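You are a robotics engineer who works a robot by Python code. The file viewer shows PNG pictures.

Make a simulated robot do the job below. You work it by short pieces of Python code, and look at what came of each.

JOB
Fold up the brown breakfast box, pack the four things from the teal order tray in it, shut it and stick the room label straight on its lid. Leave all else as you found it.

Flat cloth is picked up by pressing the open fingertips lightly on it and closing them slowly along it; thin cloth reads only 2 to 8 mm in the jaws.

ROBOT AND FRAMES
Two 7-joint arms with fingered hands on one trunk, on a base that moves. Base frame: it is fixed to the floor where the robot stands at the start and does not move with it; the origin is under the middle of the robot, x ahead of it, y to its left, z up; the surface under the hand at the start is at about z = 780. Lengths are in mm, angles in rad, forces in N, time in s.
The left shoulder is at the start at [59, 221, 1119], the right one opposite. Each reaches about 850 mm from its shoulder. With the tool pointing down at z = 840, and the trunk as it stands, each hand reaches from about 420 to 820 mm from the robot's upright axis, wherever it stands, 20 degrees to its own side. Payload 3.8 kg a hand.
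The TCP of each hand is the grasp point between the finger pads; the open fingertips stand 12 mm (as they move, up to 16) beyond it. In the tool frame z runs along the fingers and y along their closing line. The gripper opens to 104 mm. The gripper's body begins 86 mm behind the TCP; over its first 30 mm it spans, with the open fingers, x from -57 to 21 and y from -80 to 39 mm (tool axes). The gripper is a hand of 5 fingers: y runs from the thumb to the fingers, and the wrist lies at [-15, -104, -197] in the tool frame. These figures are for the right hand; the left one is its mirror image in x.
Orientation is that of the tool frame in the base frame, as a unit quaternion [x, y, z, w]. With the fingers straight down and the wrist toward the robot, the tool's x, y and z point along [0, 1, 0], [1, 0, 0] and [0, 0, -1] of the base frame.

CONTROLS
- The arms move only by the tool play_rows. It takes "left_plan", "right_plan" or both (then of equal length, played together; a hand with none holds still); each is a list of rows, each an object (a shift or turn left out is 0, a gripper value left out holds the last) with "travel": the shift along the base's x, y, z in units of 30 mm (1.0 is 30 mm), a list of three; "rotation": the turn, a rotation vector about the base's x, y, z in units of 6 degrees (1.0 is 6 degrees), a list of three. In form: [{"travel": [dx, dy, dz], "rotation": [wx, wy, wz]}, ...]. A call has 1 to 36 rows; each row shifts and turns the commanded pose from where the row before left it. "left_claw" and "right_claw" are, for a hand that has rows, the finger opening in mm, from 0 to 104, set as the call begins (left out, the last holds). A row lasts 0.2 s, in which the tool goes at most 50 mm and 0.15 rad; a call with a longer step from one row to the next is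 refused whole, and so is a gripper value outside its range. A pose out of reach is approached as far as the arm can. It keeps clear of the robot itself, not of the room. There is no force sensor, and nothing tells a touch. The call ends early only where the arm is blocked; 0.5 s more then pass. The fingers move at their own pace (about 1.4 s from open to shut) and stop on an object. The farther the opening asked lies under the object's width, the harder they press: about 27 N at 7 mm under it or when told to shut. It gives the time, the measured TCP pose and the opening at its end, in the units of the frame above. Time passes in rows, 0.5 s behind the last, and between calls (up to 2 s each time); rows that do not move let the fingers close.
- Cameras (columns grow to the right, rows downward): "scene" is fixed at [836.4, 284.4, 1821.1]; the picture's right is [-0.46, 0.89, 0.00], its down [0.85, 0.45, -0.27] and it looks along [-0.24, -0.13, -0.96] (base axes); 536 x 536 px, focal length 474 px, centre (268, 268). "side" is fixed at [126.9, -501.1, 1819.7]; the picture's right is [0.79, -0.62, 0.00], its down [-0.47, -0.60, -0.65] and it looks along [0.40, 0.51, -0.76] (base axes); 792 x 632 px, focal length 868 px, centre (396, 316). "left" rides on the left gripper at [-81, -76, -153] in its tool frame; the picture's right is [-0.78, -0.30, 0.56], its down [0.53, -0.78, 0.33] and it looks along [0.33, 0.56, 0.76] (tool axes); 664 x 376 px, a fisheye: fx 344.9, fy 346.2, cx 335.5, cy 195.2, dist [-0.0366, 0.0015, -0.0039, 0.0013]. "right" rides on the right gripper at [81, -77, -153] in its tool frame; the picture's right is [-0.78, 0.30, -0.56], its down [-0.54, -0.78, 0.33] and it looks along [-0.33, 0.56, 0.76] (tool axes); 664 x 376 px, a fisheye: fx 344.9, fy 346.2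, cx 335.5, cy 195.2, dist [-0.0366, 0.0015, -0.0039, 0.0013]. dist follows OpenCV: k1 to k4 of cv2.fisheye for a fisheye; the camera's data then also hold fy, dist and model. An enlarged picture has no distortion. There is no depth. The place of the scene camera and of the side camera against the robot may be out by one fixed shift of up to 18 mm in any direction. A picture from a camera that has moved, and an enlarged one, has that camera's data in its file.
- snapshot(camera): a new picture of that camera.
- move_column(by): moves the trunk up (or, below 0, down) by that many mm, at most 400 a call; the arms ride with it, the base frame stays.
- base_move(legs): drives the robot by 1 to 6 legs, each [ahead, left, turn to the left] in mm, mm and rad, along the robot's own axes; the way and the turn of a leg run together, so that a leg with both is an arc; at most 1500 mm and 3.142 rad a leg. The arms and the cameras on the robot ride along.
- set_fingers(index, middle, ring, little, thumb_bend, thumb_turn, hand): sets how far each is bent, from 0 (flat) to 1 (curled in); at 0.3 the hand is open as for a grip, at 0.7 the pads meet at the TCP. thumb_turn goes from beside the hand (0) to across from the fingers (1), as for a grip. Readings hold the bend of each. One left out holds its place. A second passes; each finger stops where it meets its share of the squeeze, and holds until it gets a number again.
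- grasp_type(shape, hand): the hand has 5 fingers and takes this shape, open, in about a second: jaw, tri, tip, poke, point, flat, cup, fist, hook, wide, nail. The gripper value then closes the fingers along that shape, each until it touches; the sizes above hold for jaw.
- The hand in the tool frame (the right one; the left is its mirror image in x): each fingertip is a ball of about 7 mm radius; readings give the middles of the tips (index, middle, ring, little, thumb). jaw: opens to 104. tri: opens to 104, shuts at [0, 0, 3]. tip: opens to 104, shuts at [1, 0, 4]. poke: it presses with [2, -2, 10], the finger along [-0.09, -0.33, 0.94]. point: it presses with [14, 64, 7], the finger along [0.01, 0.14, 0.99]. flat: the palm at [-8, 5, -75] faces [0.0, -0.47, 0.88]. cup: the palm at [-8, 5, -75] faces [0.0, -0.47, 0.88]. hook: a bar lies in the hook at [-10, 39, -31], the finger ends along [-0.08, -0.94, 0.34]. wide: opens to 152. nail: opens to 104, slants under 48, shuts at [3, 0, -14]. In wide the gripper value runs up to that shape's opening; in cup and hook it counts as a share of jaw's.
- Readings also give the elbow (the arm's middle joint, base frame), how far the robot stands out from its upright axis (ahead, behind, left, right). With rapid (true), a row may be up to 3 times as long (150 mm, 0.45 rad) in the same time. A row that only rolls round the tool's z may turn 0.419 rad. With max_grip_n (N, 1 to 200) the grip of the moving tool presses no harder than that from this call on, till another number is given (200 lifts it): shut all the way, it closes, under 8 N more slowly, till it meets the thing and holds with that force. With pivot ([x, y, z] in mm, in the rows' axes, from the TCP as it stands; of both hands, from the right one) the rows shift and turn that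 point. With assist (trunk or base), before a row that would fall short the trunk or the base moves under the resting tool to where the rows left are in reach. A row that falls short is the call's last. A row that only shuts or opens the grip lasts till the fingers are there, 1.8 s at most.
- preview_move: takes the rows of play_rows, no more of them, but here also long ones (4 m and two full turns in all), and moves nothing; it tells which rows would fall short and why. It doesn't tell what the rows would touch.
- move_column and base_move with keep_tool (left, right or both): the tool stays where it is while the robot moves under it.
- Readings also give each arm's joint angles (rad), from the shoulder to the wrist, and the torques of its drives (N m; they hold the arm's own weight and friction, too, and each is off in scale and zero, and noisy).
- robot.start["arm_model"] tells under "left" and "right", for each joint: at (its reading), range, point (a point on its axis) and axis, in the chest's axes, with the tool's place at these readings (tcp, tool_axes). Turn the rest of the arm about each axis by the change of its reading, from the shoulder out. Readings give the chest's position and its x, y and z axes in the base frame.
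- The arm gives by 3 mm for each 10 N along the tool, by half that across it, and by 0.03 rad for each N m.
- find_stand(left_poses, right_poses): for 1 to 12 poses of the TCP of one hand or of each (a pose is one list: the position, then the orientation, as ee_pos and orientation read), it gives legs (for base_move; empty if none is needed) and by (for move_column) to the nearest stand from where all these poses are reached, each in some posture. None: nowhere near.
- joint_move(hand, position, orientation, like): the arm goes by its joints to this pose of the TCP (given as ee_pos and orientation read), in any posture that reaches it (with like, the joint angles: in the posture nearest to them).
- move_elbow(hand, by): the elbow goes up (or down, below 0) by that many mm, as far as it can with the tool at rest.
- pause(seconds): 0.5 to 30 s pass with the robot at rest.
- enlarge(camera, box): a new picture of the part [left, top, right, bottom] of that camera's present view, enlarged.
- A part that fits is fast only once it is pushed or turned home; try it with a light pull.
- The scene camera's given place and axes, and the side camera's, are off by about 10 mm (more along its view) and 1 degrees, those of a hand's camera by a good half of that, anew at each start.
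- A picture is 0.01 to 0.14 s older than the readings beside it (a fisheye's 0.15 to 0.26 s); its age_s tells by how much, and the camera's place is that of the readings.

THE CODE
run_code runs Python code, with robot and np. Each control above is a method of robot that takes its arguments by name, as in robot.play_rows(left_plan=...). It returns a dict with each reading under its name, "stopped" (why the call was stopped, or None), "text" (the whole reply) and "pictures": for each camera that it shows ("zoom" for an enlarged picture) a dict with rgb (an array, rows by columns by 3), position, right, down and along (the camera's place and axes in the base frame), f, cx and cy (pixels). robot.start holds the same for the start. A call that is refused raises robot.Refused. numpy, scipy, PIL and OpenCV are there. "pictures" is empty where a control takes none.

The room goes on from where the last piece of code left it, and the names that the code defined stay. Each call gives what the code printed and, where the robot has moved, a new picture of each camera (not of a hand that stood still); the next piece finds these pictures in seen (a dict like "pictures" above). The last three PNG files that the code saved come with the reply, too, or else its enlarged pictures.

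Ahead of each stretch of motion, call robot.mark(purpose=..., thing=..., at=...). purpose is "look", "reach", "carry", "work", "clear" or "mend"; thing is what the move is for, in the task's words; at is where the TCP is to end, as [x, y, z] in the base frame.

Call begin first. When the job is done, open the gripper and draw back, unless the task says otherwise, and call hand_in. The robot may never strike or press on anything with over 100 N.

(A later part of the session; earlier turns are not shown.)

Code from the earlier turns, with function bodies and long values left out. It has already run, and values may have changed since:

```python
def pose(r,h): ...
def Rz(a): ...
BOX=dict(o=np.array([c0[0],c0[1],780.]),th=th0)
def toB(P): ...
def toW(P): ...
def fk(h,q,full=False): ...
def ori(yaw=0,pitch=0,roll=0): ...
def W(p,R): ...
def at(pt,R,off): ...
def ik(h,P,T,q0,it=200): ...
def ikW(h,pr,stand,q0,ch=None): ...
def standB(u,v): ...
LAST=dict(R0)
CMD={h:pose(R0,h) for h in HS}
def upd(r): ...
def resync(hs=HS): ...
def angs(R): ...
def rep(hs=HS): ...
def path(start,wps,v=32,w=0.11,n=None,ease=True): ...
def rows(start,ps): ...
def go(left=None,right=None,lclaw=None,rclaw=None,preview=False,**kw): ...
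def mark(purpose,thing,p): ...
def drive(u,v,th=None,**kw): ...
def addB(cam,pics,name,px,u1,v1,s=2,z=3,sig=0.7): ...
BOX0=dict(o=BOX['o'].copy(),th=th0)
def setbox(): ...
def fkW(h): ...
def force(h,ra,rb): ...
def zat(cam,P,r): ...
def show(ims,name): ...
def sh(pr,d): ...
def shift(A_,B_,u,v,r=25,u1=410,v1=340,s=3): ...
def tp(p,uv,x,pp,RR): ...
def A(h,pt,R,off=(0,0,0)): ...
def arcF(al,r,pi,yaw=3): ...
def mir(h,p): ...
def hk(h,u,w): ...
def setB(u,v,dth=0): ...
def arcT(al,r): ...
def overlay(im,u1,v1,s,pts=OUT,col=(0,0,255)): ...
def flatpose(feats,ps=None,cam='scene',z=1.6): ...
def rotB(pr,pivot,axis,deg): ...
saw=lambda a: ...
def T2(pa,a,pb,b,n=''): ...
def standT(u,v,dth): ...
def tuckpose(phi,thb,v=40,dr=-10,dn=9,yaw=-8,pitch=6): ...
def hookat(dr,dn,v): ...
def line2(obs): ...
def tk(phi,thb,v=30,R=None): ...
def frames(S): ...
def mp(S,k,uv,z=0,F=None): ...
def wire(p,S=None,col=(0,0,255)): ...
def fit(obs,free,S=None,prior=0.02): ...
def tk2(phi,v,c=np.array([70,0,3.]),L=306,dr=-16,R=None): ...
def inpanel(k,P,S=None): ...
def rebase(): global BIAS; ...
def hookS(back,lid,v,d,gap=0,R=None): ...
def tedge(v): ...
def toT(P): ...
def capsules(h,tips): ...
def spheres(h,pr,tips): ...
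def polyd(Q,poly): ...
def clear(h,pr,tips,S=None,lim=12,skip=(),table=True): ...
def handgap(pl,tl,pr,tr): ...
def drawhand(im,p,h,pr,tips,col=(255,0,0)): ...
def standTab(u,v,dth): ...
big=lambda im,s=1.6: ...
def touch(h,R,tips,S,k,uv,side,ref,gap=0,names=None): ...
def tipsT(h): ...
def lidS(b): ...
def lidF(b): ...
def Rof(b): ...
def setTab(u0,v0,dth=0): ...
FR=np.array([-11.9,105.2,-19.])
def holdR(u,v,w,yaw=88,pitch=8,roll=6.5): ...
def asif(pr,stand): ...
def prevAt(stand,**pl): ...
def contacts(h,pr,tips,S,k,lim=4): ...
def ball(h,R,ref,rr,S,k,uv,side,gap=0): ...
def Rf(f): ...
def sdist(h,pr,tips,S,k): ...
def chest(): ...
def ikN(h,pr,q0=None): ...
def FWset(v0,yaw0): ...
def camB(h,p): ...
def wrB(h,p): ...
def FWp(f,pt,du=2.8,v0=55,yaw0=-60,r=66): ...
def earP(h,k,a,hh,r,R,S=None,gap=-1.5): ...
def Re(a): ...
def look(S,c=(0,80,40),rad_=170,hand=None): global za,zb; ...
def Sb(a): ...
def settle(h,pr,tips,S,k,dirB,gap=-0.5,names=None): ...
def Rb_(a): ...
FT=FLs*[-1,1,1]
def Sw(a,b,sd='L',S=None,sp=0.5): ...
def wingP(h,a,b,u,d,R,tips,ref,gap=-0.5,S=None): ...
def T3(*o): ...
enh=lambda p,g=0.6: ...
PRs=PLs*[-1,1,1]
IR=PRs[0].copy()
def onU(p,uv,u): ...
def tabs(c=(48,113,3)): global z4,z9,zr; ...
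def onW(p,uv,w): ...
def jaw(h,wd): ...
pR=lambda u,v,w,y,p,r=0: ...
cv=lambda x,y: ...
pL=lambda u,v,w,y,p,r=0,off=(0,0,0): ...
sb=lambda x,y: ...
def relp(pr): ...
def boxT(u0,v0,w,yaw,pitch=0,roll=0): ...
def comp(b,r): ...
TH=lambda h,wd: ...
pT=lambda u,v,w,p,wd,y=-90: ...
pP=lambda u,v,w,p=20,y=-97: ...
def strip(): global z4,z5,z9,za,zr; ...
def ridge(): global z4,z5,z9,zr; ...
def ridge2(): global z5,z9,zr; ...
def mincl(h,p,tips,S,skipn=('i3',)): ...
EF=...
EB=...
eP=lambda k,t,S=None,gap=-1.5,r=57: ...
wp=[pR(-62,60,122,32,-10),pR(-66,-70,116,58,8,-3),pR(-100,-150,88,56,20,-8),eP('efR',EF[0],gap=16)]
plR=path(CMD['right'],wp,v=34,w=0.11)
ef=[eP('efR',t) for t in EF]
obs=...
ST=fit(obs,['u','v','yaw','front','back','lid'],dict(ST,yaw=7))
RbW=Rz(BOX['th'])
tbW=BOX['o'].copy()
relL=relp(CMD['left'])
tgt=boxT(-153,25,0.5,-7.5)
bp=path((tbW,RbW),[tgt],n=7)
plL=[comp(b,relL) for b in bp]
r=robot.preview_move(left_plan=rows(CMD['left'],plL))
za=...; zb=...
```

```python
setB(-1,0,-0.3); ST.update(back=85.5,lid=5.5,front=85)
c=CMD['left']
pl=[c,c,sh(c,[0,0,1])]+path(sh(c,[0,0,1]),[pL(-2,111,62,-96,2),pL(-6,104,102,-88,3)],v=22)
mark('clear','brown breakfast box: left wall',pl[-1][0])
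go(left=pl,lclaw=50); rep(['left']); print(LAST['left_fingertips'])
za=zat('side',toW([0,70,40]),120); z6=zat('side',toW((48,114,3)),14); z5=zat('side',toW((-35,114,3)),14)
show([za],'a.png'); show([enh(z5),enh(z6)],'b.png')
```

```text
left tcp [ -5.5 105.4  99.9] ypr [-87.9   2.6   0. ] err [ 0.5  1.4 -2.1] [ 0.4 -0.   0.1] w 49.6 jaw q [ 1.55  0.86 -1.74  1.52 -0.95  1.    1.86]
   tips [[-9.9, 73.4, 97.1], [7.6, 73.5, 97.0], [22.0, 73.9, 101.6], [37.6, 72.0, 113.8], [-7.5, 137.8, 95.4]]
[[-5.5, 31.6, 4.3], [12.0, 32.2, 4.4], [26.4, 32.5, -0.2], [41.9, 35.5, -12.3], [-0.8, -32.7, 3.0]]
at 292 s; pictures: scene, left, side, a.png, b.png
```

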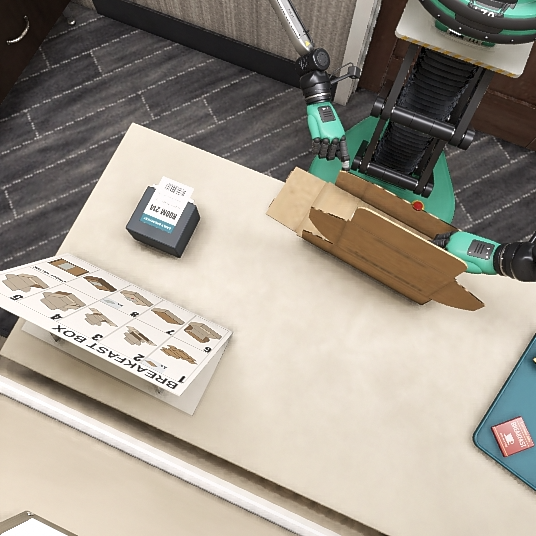

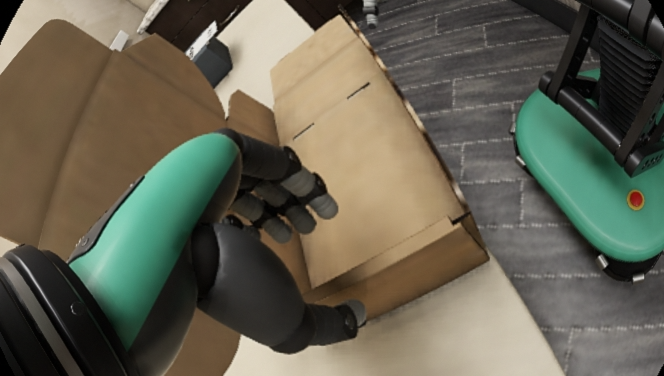

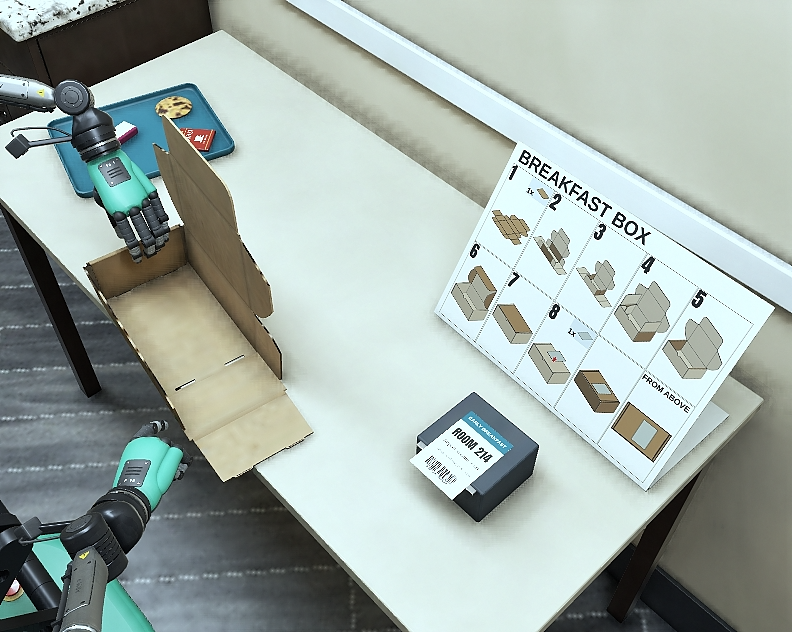

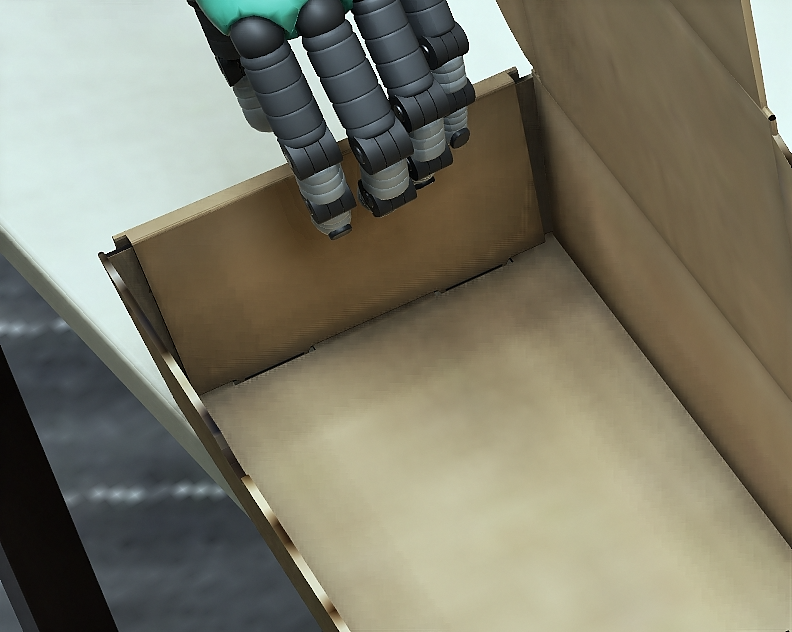

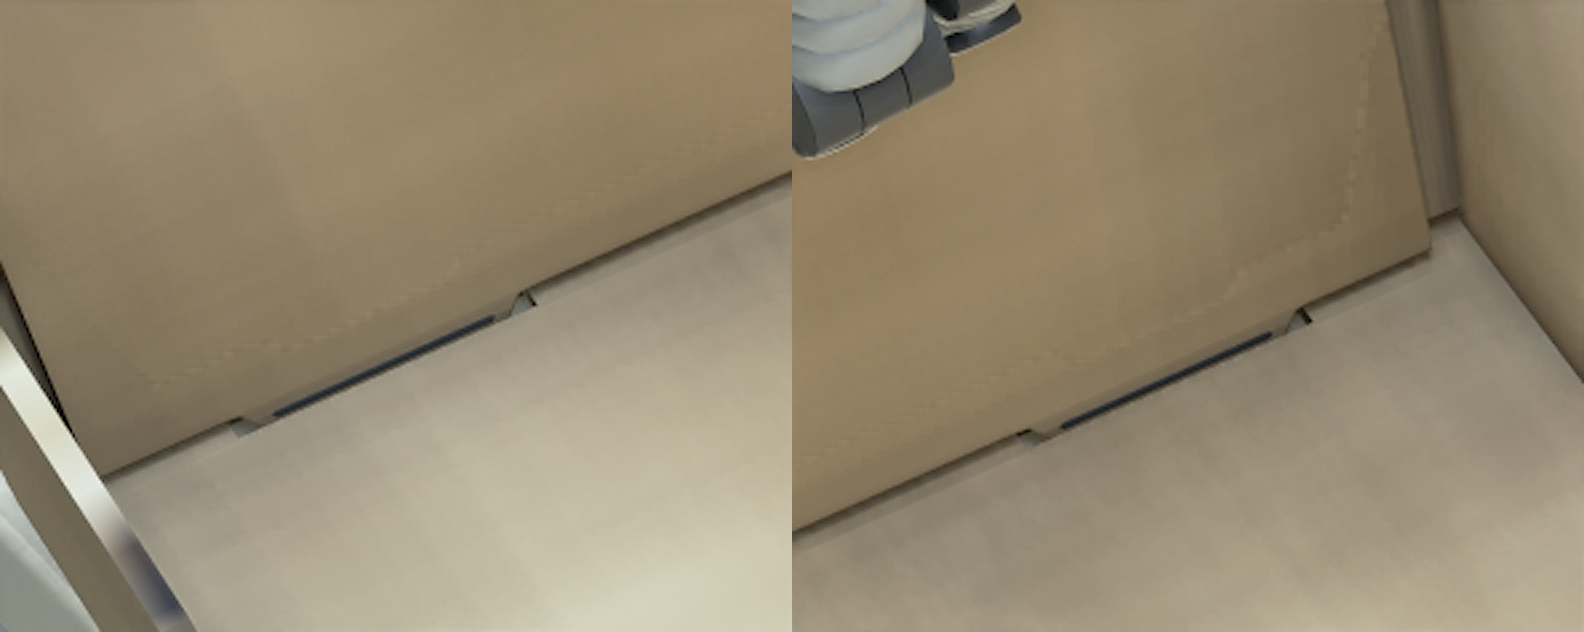

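```python
plL=path(CMD['left'],[pL(-4,66,104,-83,2),pL(-2,36,60,-79,1.5),pL(-2,32,14,-78,1.2)],v=26)+[pL(-2,32,10,-78,1.2),pL(-2,32,6.5,-78,1.2)]
for p in plL[::2]: print(toB(p[0]).round(0),clear('left',p,tipsT('left'),lim=6))
ef=[eP('efR',t) for t in EF]
plR=path(CMD['right'],ef,v=13,w=0.08)
back=path(ef[-1],[eP('efR',(112,11,82,20,8)),eP('efR',(90,11,82,20,8),gap=2),eP('efR',(88,13,82,20,8),gap=14)],v=16)
r=robot.preview_move(right_plan=rows(CMD['right'],plR+back)); print(len(plR),len(back),r['text'][:200])
if 'every row' in r['text']:
    mark('work','brown breakfast box: hold the floor',plL[-1][0]); go(left=plL)
    mark('work','brown breakfast box: front right ear',back[-1][0]); go(right=plR+back); rep()
    ST.update(efR=90)
    zb=zat('scene',toW((0,-100,50)),170); za=zat('side',toW((0,-90,50)),170)
    show([wire(za)],'a.png'); show([big(wire(zb),1.6)],'b.png')
```

```text
[ -6.  96. 103.] {}
[ -4.  59. 102.] {}
[-2. 36. 61.] {}
[-2. 32. 21.] {}
[-2. 32. 10.] {'bot:t3': -3, 'bot:i3': -3, 'bot:m3': -3, 'table:t3': -2, 'table:i3': -1, 'table:m3': -1, 'bot:r3': 2, 'table:r3': 4}
17 6 every row is in reach
right fingertips at the last pose, as now bent (base frame): [[400.0, 238.0, 798.0], [410.0, 149.0, 824.0], [424.0, 143.0, 825.0], [436.0, 138.0, 828.0], [390.0, 200.0, 812.0]]
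left tcp [-1.  31.1 14.2] ypr [-78.    0.4   0.3] err [ 1.  -0.9  7.7] [ 0.9 -0.2 -0. ] w 50.4 jaw q [ 1.44  0.67 -1.84  1.48 -1.13  0.68  2.14]
   tips [[0.2, -1.0, 10.1], [16.1, 1.5, 10.5], [31.6, 4.8, 14.8], [47.3, 5.1, 27.0], [-7.5, 63.4, 11.2]]
right tcp [ -19.4 -199.2   -5.7] ypr [82.  20.1  8.1] err [ 1.6  0.9 -1.2] [ 0.1  0.  -0.1] w 0.1 point q [ 0.39  0.84 -0.61  1.54 -1.26  1.    1.88]
   tips [[-22.3, -140.1, 17.4], [-5.8, -227.4, 43.5], [8.8, -233.3, 45.7], [20.2, -238.2, 47.8], [-29.5, -177.2, 32.6]]
at 301 s; pictures: scene, right, left, side, a.png, b.png
```

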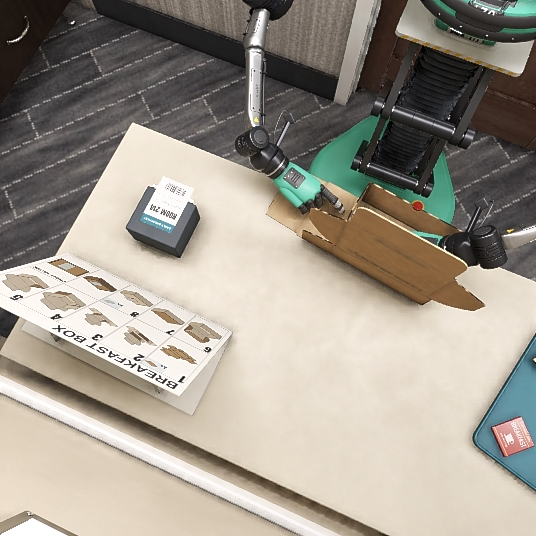

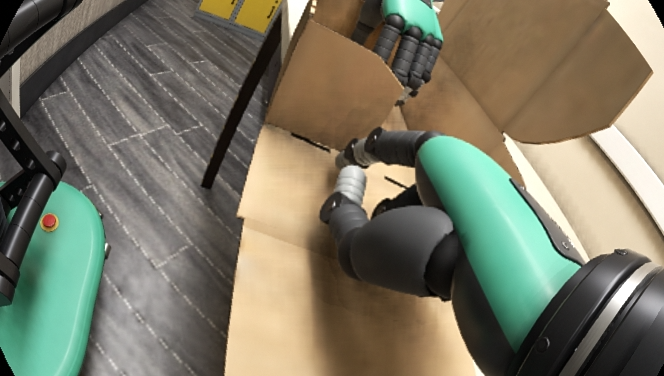

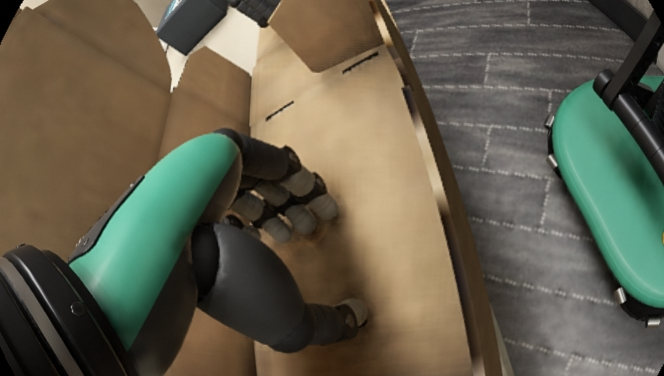

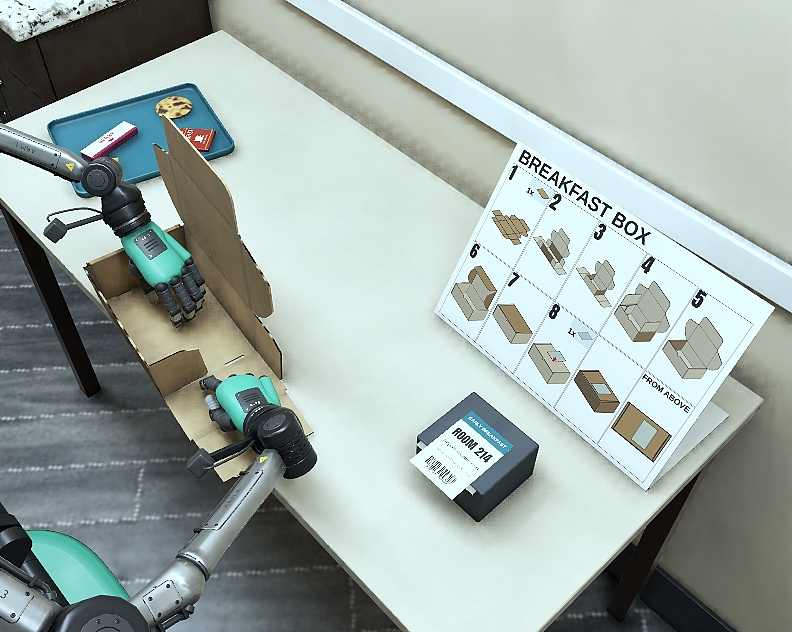

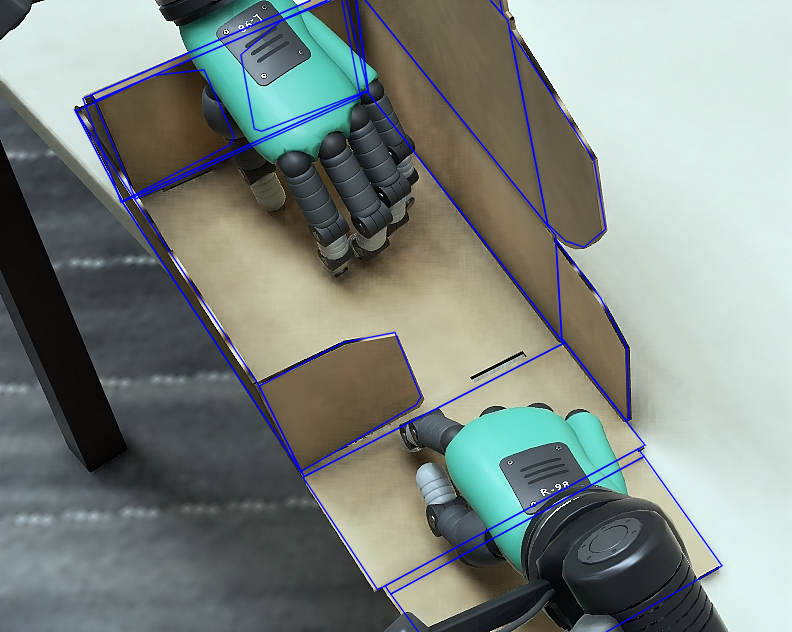

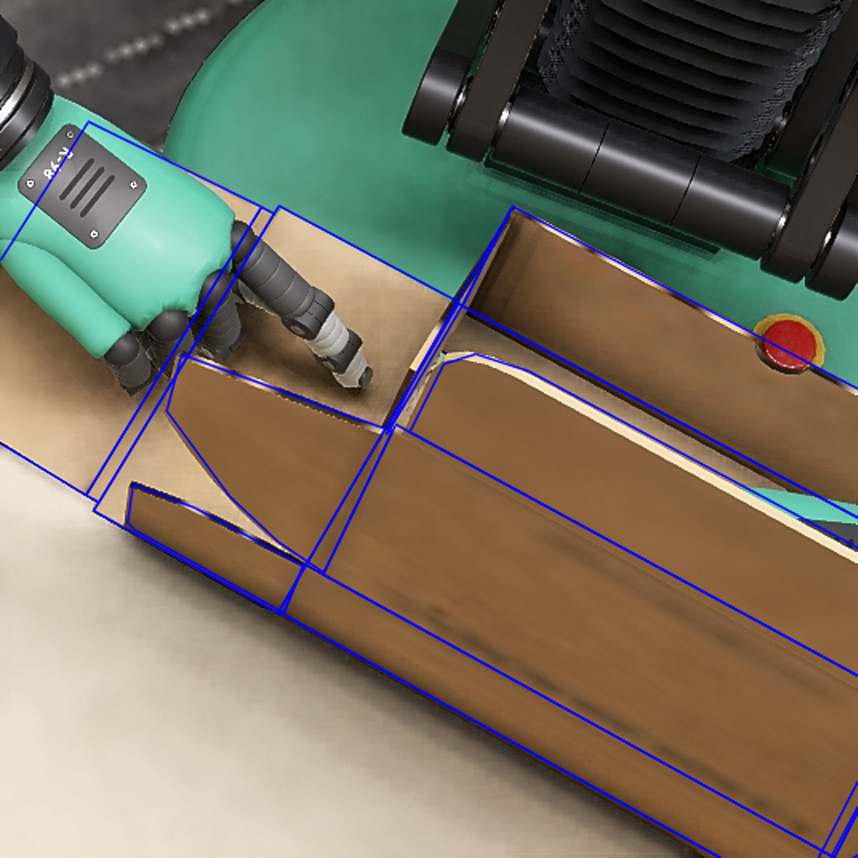

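```python
ST.update(efR=87)
def dbox(Pt,lo,hi): return np.linalg.norm(np.maximum(0,np.maximum(np.array(lo)-Pt,Pt-np.array(hi))),axis=-1)
def dispcl(h,p,tips):
    P,R_,N=spheres(h,p,tips); Tq=toT(toW(P)); d=np.minimum(dbox(Tq,(-58,-520,0),(55,-405,78)),dbox(Tq,(-88,-507,70),(30,-427,79)))-R_; return int(d.min()),str(N[d.argmin()])
eb=[eP('ebR',t) for t in EB]
app=path(CMD['right'],[pR(15,-175,22,82,20,9),pR(62,-208,28,82,18,12),pR(98,-200,28,82,18,14),eP('ebR',EB[0],gap=6)],v=26)
plR=path(app[-1],eb,v=13,w=0.08)
back=path(eb[-1],[eP('ebR',(112,11,72,23,-3)),eP('ebR',(90,11,72,23,-3),gap=2),eP('ebR',(88,13,72,23,-3),gap=14)],v=16)
for p in app+plR[:4]: print(toB(p[0]+p[1]@IR).round(0),clear('right',p,PRs,lim=8),dispcl('right',p,PRs),toT(ikN('right',p)[3]).round(0) if False else ikN('right',p)[3])
r=robot.preview_move(right_plan=rows(CMD['right'],app+plR+back)); print(len(app+plR+back),r['text'][:200]); print(toT(LAST['right_elbow']))
```

```text
[ -19. -144.   19.] {} (105, 'wrist') [-291. -509.  230.]
[  -7. -155.   20.] {} (90, 'wrist') [-285. -507.  231.]
[   9. -170.   21.] {} (72, 'wrist') [-275. -502.  233.]
[  26. -185.   23.] {} (55, 'wrist') [-262. -495.  236.]
[  43. -201.   26.] {} (42, 'wrist') [-247. -487.  241.]
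[  61. -208.   28.] {} (32, 'wrist') [-228. -473.  246.]
[  87. -205.   28.] {} (23, 'wrist') [-200. -442.  253.]
[  98. -197.   28.] {} (23, 'wrist') [-185. -423.  258.]
[  95. -180.   28.] {'ebR:i3': 8} (27, 'wrist') [-188. -423.  254.]
[  94. -173.   28.] {'ebR:i2': 6, 'ebR:i3': 6} (28, 'wrist') [-190. -424.  252.]
[  92. -173.   28.] {'ebR:i2': 4, 'ebR:i3': 4, 'ebR:i1': 6} (29, 'wrist') [-192. -427.  251.]
[  86. -173.   28.] {'ebR:i2': -2, 'ebR:i3': -2, 'ebR:i1': 1} (32, 'wrist') [-199. -435.  248.]
[  76. -173.   28.] {'ebR:i2': -7, 'ebR:i3': -6, 'ebR:i1': -4} (32, 'wrist') [-213. -449.  242.]
[  65. -171.   28.] {'ebR:i2': 5, 'ebR:i1': 5, 'ebR:i3': 6} (35, 'wrist') [-228. -462.  237.]
31 every row is in reach
right fingertips at the last pose, as now bent (base frame): [[444.0, 236.0, 797.0], [434.0, 147.0, 823.0], [447.0, 138.0, 828.0], [457.0, 131.0, 833.0], [425.0, 200.0, 809.0]]
[-511.34 -438.27  222.2 ]
at 301 s; pictures: scene, side
```

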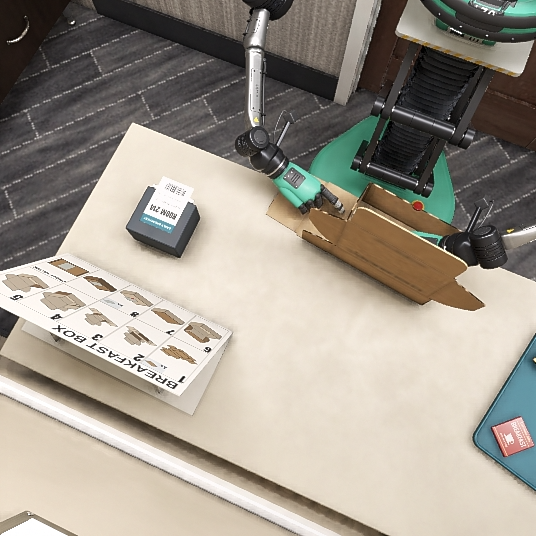

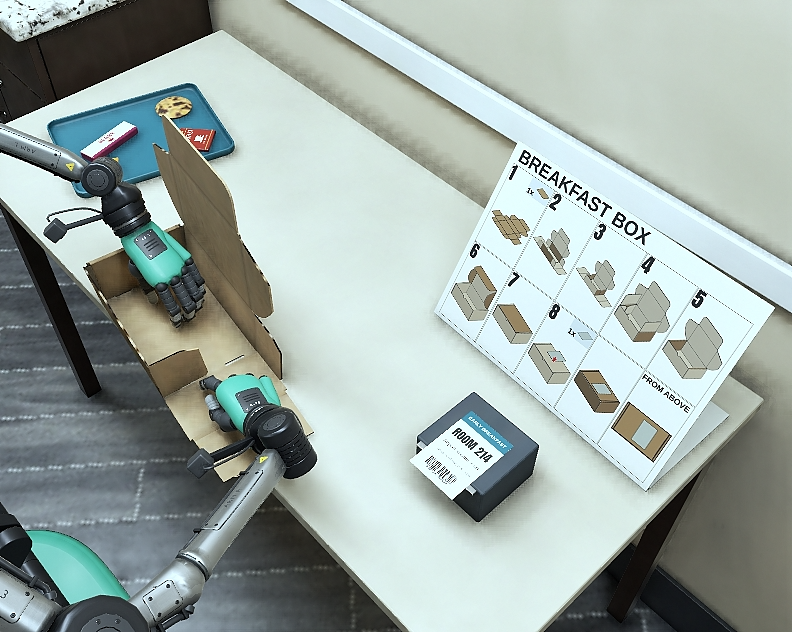

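```python
EB[0]=(0,28,82,10,13); EB[1]=(22,26,81,14,11); EB[2]=(45,24,80,19,9)
eb=[eP('ebR',t) for t in EB]
app=path(CMD['right'],[pR(15,-175,22,82,16,9),pR(62,-208,28,82,11,11),pR(98,-200,28,82,10,13),eP('ebR',EB[0],gap=6)],v=26)
plR=path(app[-1],eb,v=13,w=0.08)
print(min(dispcl('right',p,PRs) for p in app+plR),[clear('right',p,PRs,lim=4) for p in app])
r=robot.preview_move(right_plan=rows(CMD['right'],app+plR+back)); print(r['text'][:50])
if 'every row' in r['text']:
    mark('work','brown breakfast box: back right ear',back[-1][0]); go(right=app+plR+back); rep()
    ST.update(ebR=88)
    zb=zat('scene',toW((0,-100,50)),170); za=zat('side',toW((0,-90,50)),170)
    show([wire(za)],'a.png'); show([big(wire(zb),1.6)],'b.png')
```

```text
(52, 'flange') [{}, {}, {}, {}, {}, {}, {}, {}, {}, {}]
every row is in reach
right fingertips at the last
left tcp [-1.  31.2 14.3] ypr [-78.    0.4   0.3] err [ 1.  -0.8  7.8] [ 0.9 -0.2 -0. ] w 50.0 jaw q [ 1.44  0.67 -1.84  1.48 -1.13  0.68  2.14]
   tips [[0.2, -0.9, 10.2], [16.1, 1.6, 10.6], [31.5, 4.9, 14.9], [47.3, 5.2, 27.1], [-7.5, 63.5, 11.3]]
right tcp [  20.4 -200.8   -5.3] ypr [71.9 23.2 -3.1] err [ 2.  -1.1  0.4] [ 0.2 -0.2 -0.1] w 0.1 point q [ 0.29  0.82 -0.52  1.61 -1.34  0.75  1.84]
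   tips [[23.2, -141.9, 18.3], [18.7, -230.5, 44.9], [31.3, -238.8, 49.7], [41.0, -245.7, 54.0], [6.7, -177.0, 30.8]]
at 308 s; pictures: scene, right, side, a.png, b.png
```

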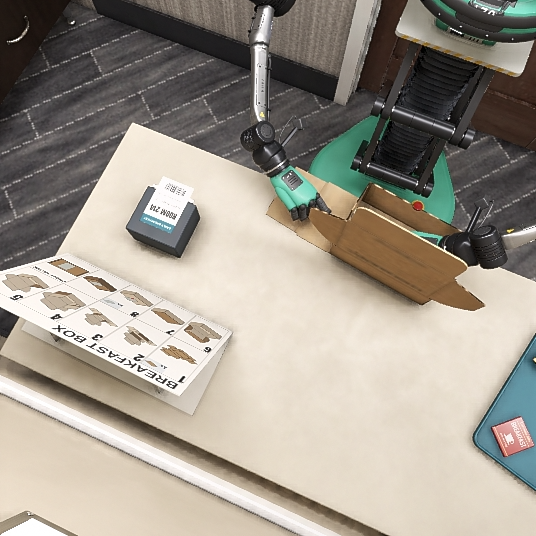

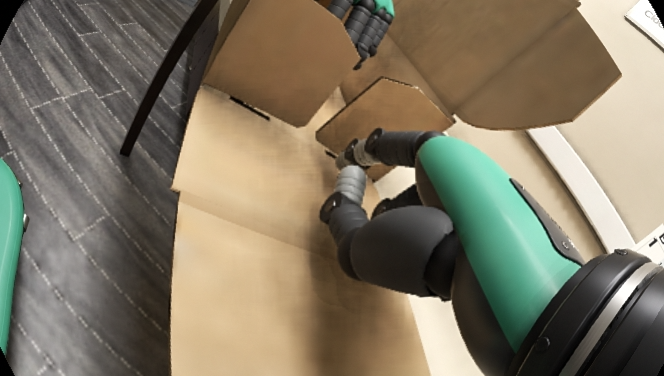

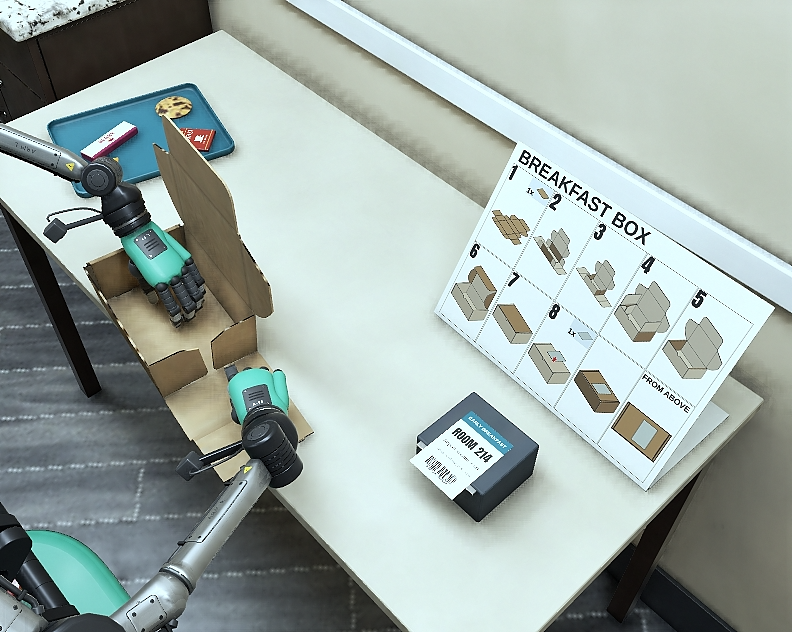

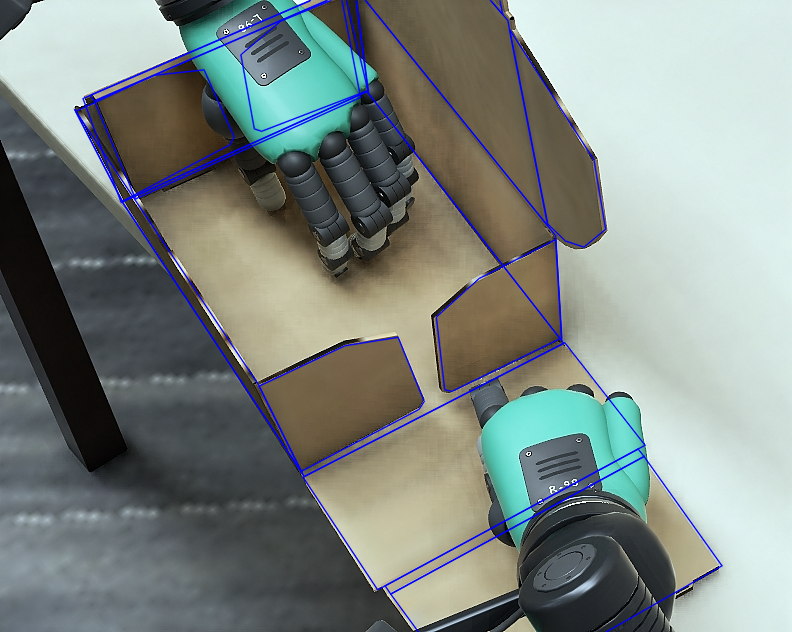

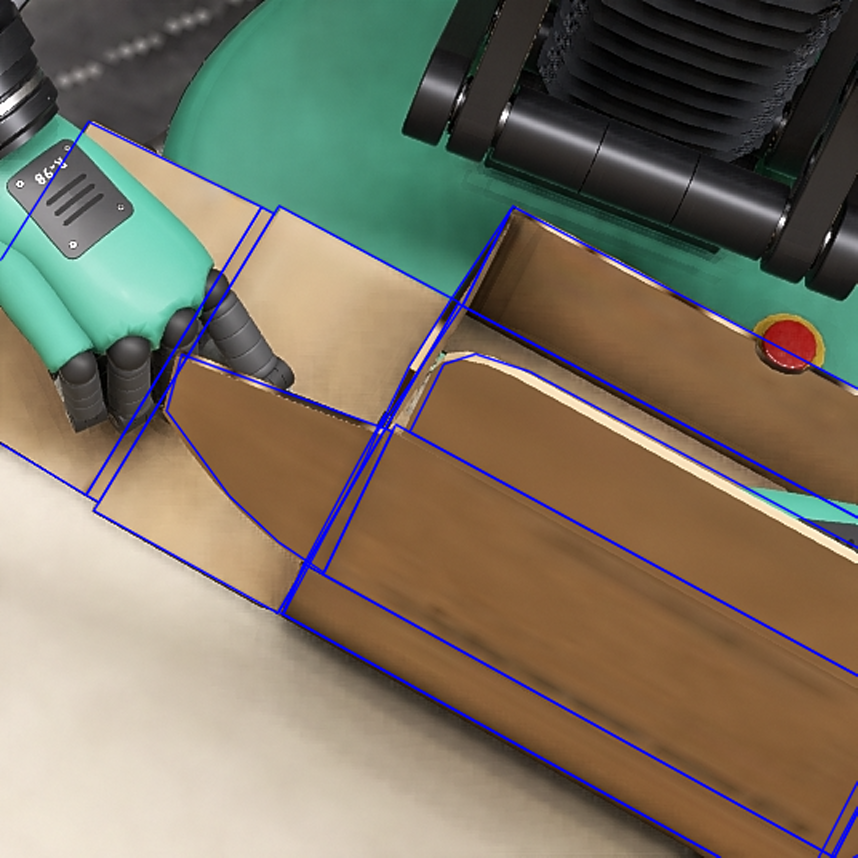

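```python
ST.update(ebR=90,efR=88)
FTR=FT*[-1,1,1]
WR=[(0,0,-50,50,38,40),(12,5,-46,53,42,36),(24,10,-36,56,53,28),(36,14,-24,59,65,20),(50,17,-12,60,77,12),(64,19,-6,60,85,8),(78,20,-4,58,88,6),(90,21,-4,54,88,4),(91,45,-4,50,88,2),(91,68,-4,47,88,0),(91,90,-4,47,88,0),(90.5,110,-4,50,88,-2)]
wP=lambda t,gap=-0.5: wingP('right',t[0],t[1],t[2],t[3],ori(t[4],t[5],0),FTR,FR,gap=gap)
WP=[wP(t) for t in WR]; LpN=pose(LAST,'left')
for t,p in zip(WR,WP):
    S=Sw(t[0],t[1],'R'); print(t[:2],toB(p[0]+p[1]@FR).round(0),clear('right',p,FTR,S,lim=7),dispcl('right',p,FTR),handgap(LpN,tipsT('left'),p,FTR)[0],{k:v for k,v in clear('left',LpN,tipsT('left'),S,lim=15).items() if 'R' in k})
st0=sh(WP[0],[0,0,-8]); pre=sh(st0,[-36,-28,-4])
app=path(CMD['right'],[pR(5,-175,40,66,24,-2),pR(-70,-265,45,52,30),pR(-118,-305,0,42,37),pre],v=36)
for p in app[1::2]: print(toB(p[0]+p[1]@IR).round(0),clear('right',p,PRs,lim=14),dispcl('right',p,PRs))
lift=path(pre,[st0],v=14)+path(st0,WP,v=15,w=0.08)
r=robot.preview_move(right_plan=rows(CMD['right'],app+[st0]+WP)); print(len(app),len(lift),r['text'][:400])
```

```text
(0, 0) [ -50. -259.  -10.] {'inR:m2': 0, 'inR:m3': 1, 'inR:r2': 2, 'inR:r3': 3, 'inR:i3': 3, 'inR:i2': 5, 'inR:m1': 6} (218, 'l3') 235 {}
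(12, 5) [ -46. -261.   25.] {'inR:i3': 0, 'inR:i2': 1, 'inR:m2': 2, 'inR:m3': 3, 'inR:m1': 6} (207, 'l3') 232 {}
(24, 10) [ -36. -255.   58.] {'inR:i2': 0, 'inR:i3': 1, 'inR:m3': 6} (189, 'l2') 226 {}
(36, 14) [ -24. -237.   94.] {'inR:i3': -1, 'inR:i2': 0, 'inR:m3': 2, 'inR:m2': 6} (174, 'palm') 210 {}
(50, 17) [ -12. -206.  123.] {'inR:m3': -1, 'inR:i3': 2, 'inR:i2': 5} (180, 'palm') 187 {}
(64, 19) [  -6. -172.  142.] {'inR:m3': 0, 'inR:i3': 6} (198, 'flange') 159 {}
(78, 20) [  -4. -135.  148.] {'inR:m3': -1} (217, 'flange') 126 {}
(90, 21) [  -4. -105.  145.] {'inR:m3': 0} (235, 'wrist') 96 {}
(91, 45) [ -4. -83. 131.] {'inR:m3': 0} (242, 'wrist') 71 {}
(91, 68) [ -4. -72. 115.] {'inR:m3': 0} (244, 'wrist') 56 {}
(91, 90) [ -4. -65.  97.] {'inR:m3': -1, 'inR:r3': 5, 'inR:i3': 5} (236, 'wrist') 46 {}
(90.5, 110) [ -4. -63.  79.] {'inR:m3': -1, 'inR:i3': 2, 'inR:l3': 3, 'inR:r3': 3, 'inR:m2': 6} (233, 'wrist') 39 {'inR:m1': 10, 'inR:m2': 12}
[  14. -158.   33.] {} (140, 'wrist')
[ -16. -204.   42.] {} (168, 'palm')
[ -56. -251.   44.] {} (184, 'palm')
[-100. -289.   30.] {} (229, 'palm')
[-118. -304.  -16.] {} (263, 'palm')
[-117. -284.  -58.] {} (282, 'palm')
13 40 every row is in reach
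right fingertips at the last pose, as now bent (base frame): [[393.0, 274.0, 840.0], [411.0, 204.0, 900.0], [425.0, 201.0, 905.0], [437.0, 199.0, 910.0], [386.0, 243.0, 868.0]]
at 308 s; pictures: scene, side
```

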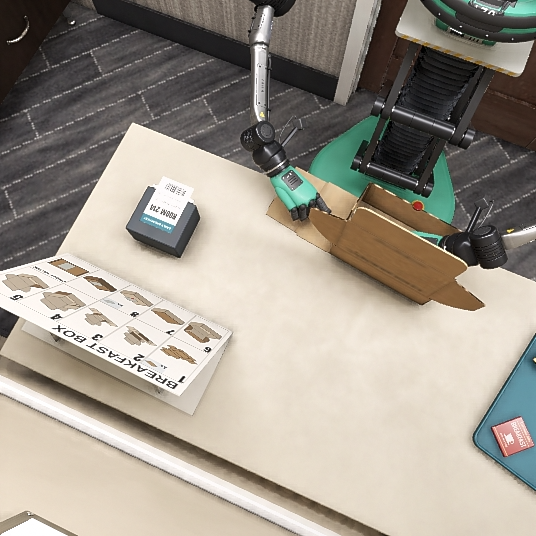

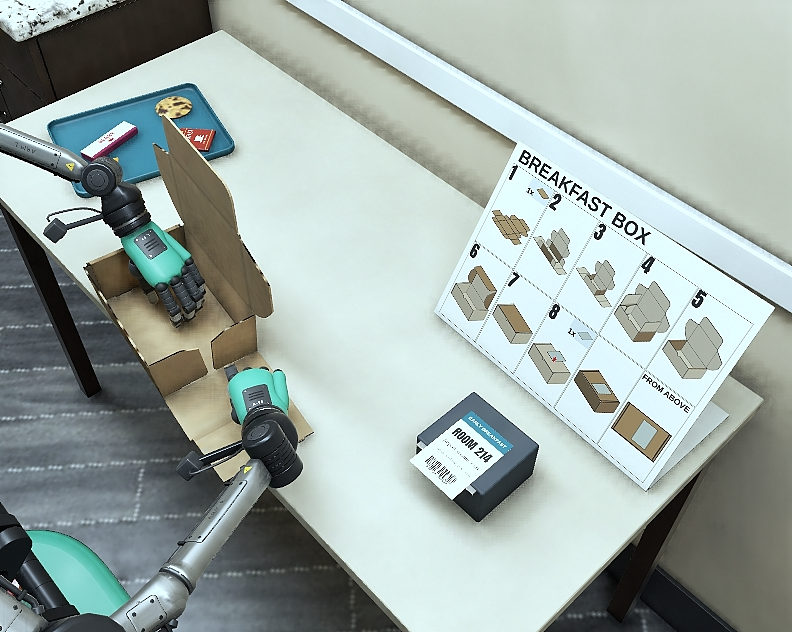

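```python
mark('reach','brown breakfast box: right side wall',st0[0])
go(right=app)
r=upd(robot.set_fingers(index=0,middle=0,ring=0,little=0,thumb_bend=0.7,thumb_turn=1,hand='right')); rep(['right']); print(LAST['right_bend'],LAST['right_fingertips'])
za=zat('side',toW((-40,-220,20)),130); show([wire(za)],'a.png')
```

```text
right tcp [-146.8 -319.  -106. ] ypr [38.1 40.1  0.2] err [ 0.4  0.7 -1.4] [0.2 0.  0.1] w 86.6 fingers q [-0.62  0.3   0.21  1.61 -0.83  0.78  0.95]
   tips [[-107.8, -274.8, -26.2], [-147.9, -332.8, -84.7], [-143.8, -350.9, -84.0], [-142.7, -366.8, -77.3], [-148.5, -319.6, -108.1]]
[0.0, 0.78, 0.8, 0.82, 0.78, 0.98] [[11.0, 95.7, -23.6], [-10.1, 6.6, -22.3], [-26.9, 1.0, -28.0], [-40.1, -1.5, -38.9], [0.6, -2.7, 0.5]]
at 313 s; pictures: scene, right, side, a.png
```

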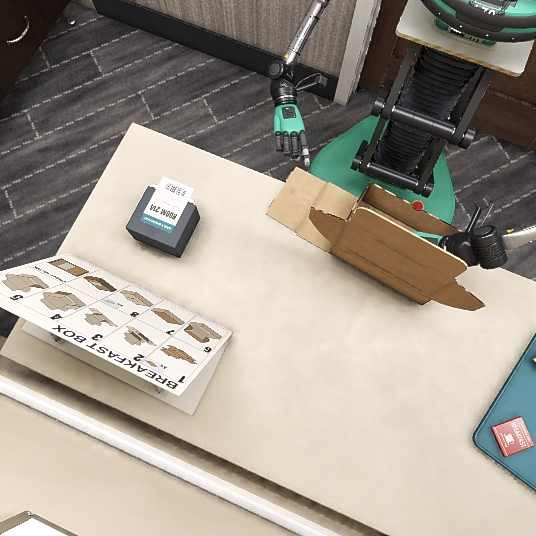

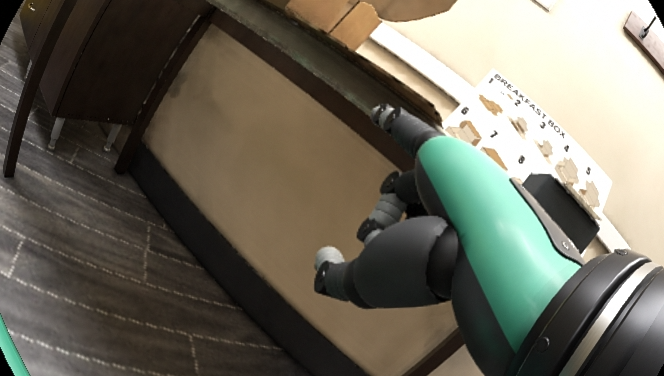

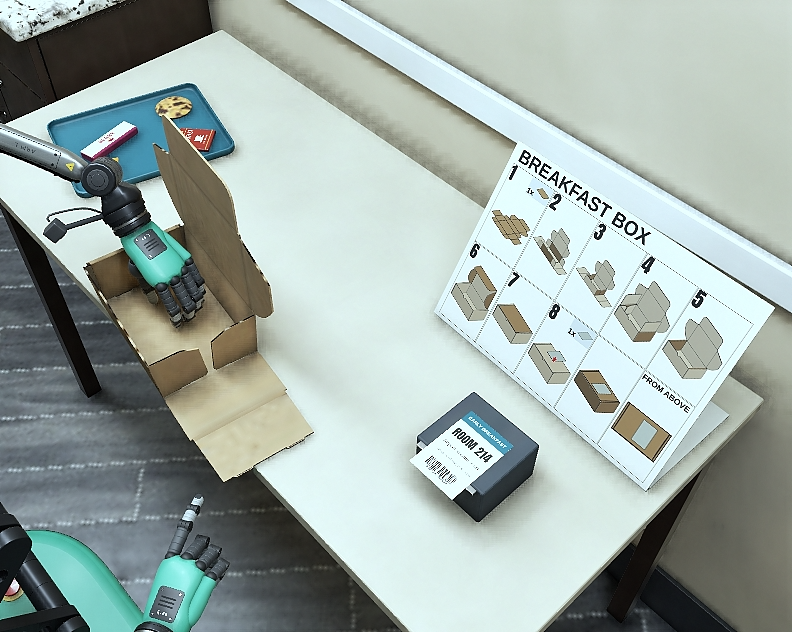

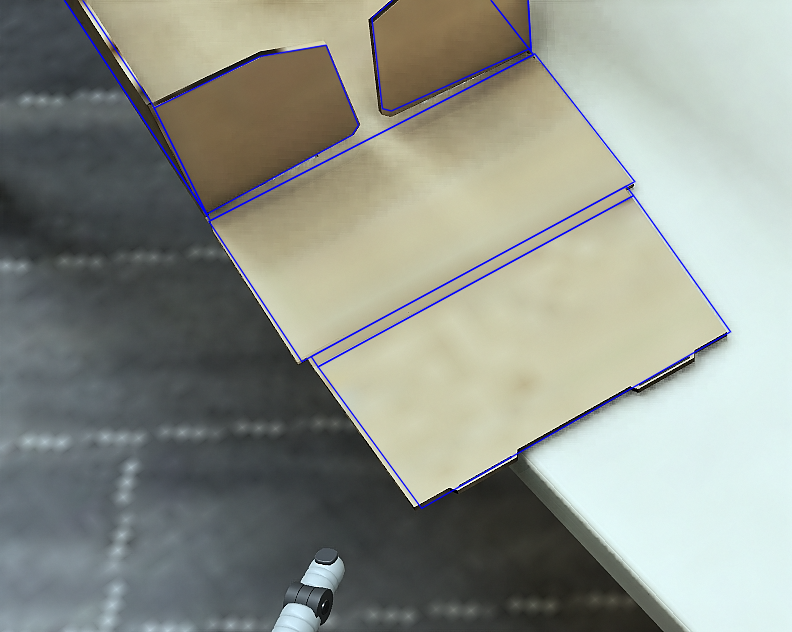

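```python
r=upd(robot.pause(seconds=0.5)); print(LAST['right_bend'])
if max(LAST['right_bend'][:4])>0.03: r=upd(robot.pause(seconds=1.0))
print(LAST['right_bend'],LAST['right_fingertips'],LAST['time_s'])
```

```text
[0.0, 0.66, 0.71, 0.74, 0.77, 1.0]
[0.0, 0.26, 0.32, 0.44, 0.74, 1.0] [[12.1, 95.6, -25.1], [-10.0, 68.6, -7.2], [-30.3, 59.5, -11.8], [-47.3, 45.6, -26.2], [0.6, -7.7, 3.2]] 314.3
at 314 s; pictures: scene, right, side
```

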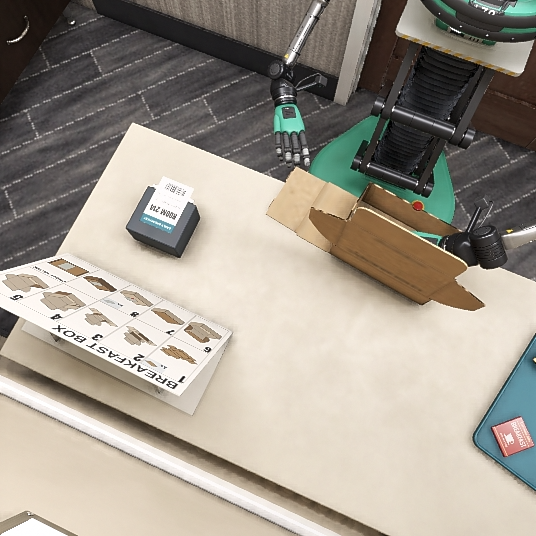

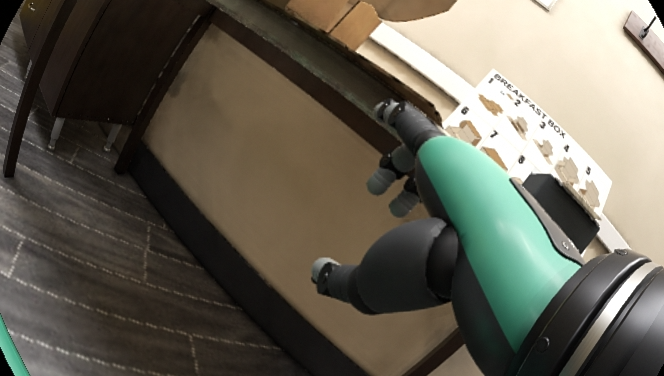

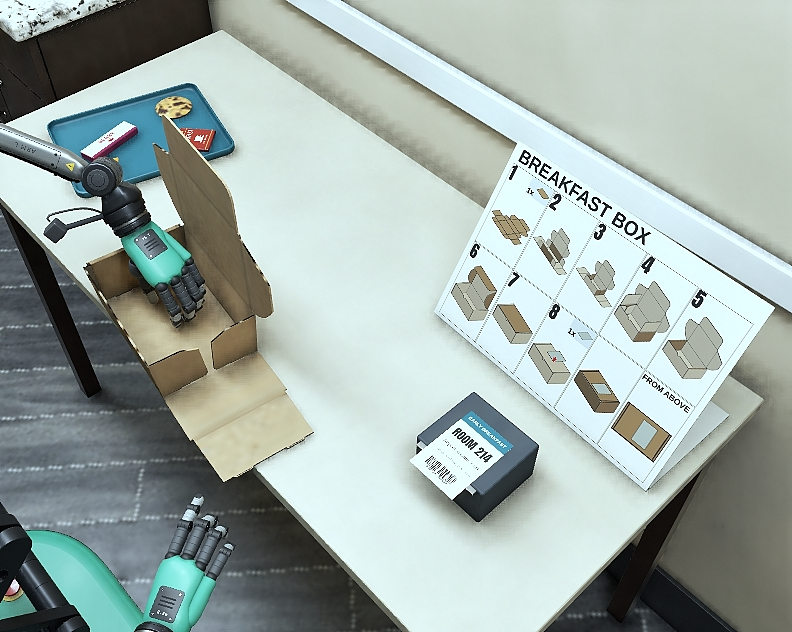

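```python
lift=path(pre,[st0],n=6)+path(st0,WP[:9],v=17,w=0.09)
mark('work','brown breakfast box: right side wall up',lift[-1][0])
go(right=lift); rep(); print(LAST['right_bend'])
ST.update(sideR=90,stripR=22,inR=23)
zb=zat('scene',toW((0,-100,80)),170); za=zat('side',toW((0,-90,80)),150); zr=zat('right',toW((-74,-116,84)),14)
show([wire(za)],'a.png'); show([big(wire(zb),1.2),enh(zr)],'b.png')
```

```text
left tcp [-0.8 31.4 14.3] ypr [-78.1   0.4   0.4] err [ 1.2 -0.6  7.8] [ 0.9 -0.3 -0.1] w 50.6 jaw q [ 1.44  0.67 -1.84  1.48 -1.13  0.68  2.13]
   tips [[0.3, -0.7, 10.2], [16.3, 1.8, 10.6], [31.7, 5.0, 14.9], [47.4, 5.3, 27.1], [-7.2, 63.8, 11.3]]
right tcp [ -18.6 -187.8  108. ] ypr [88.   2.6 -0.1] err [ 1.  -0.4 -0.8] [ 0.6 -0.2 -0. ] w 104.5 fingers q [ 0.65  0.9  -0.65  1.88 -1.62  1.24  2.35]
   tips [[-27.3, -91.5, 138.0], [-0.7, -85.9, 130.2], [18.1, -90.8, 139.8], [37.4, -115.5, 147.6], [-17.6, -205.9, 102.6]]
[0.0, 0.02, 0.0, 0.0, 0.32, 1.0]
at 321 s; pictures: scene, right, side, a.png, b.png
```

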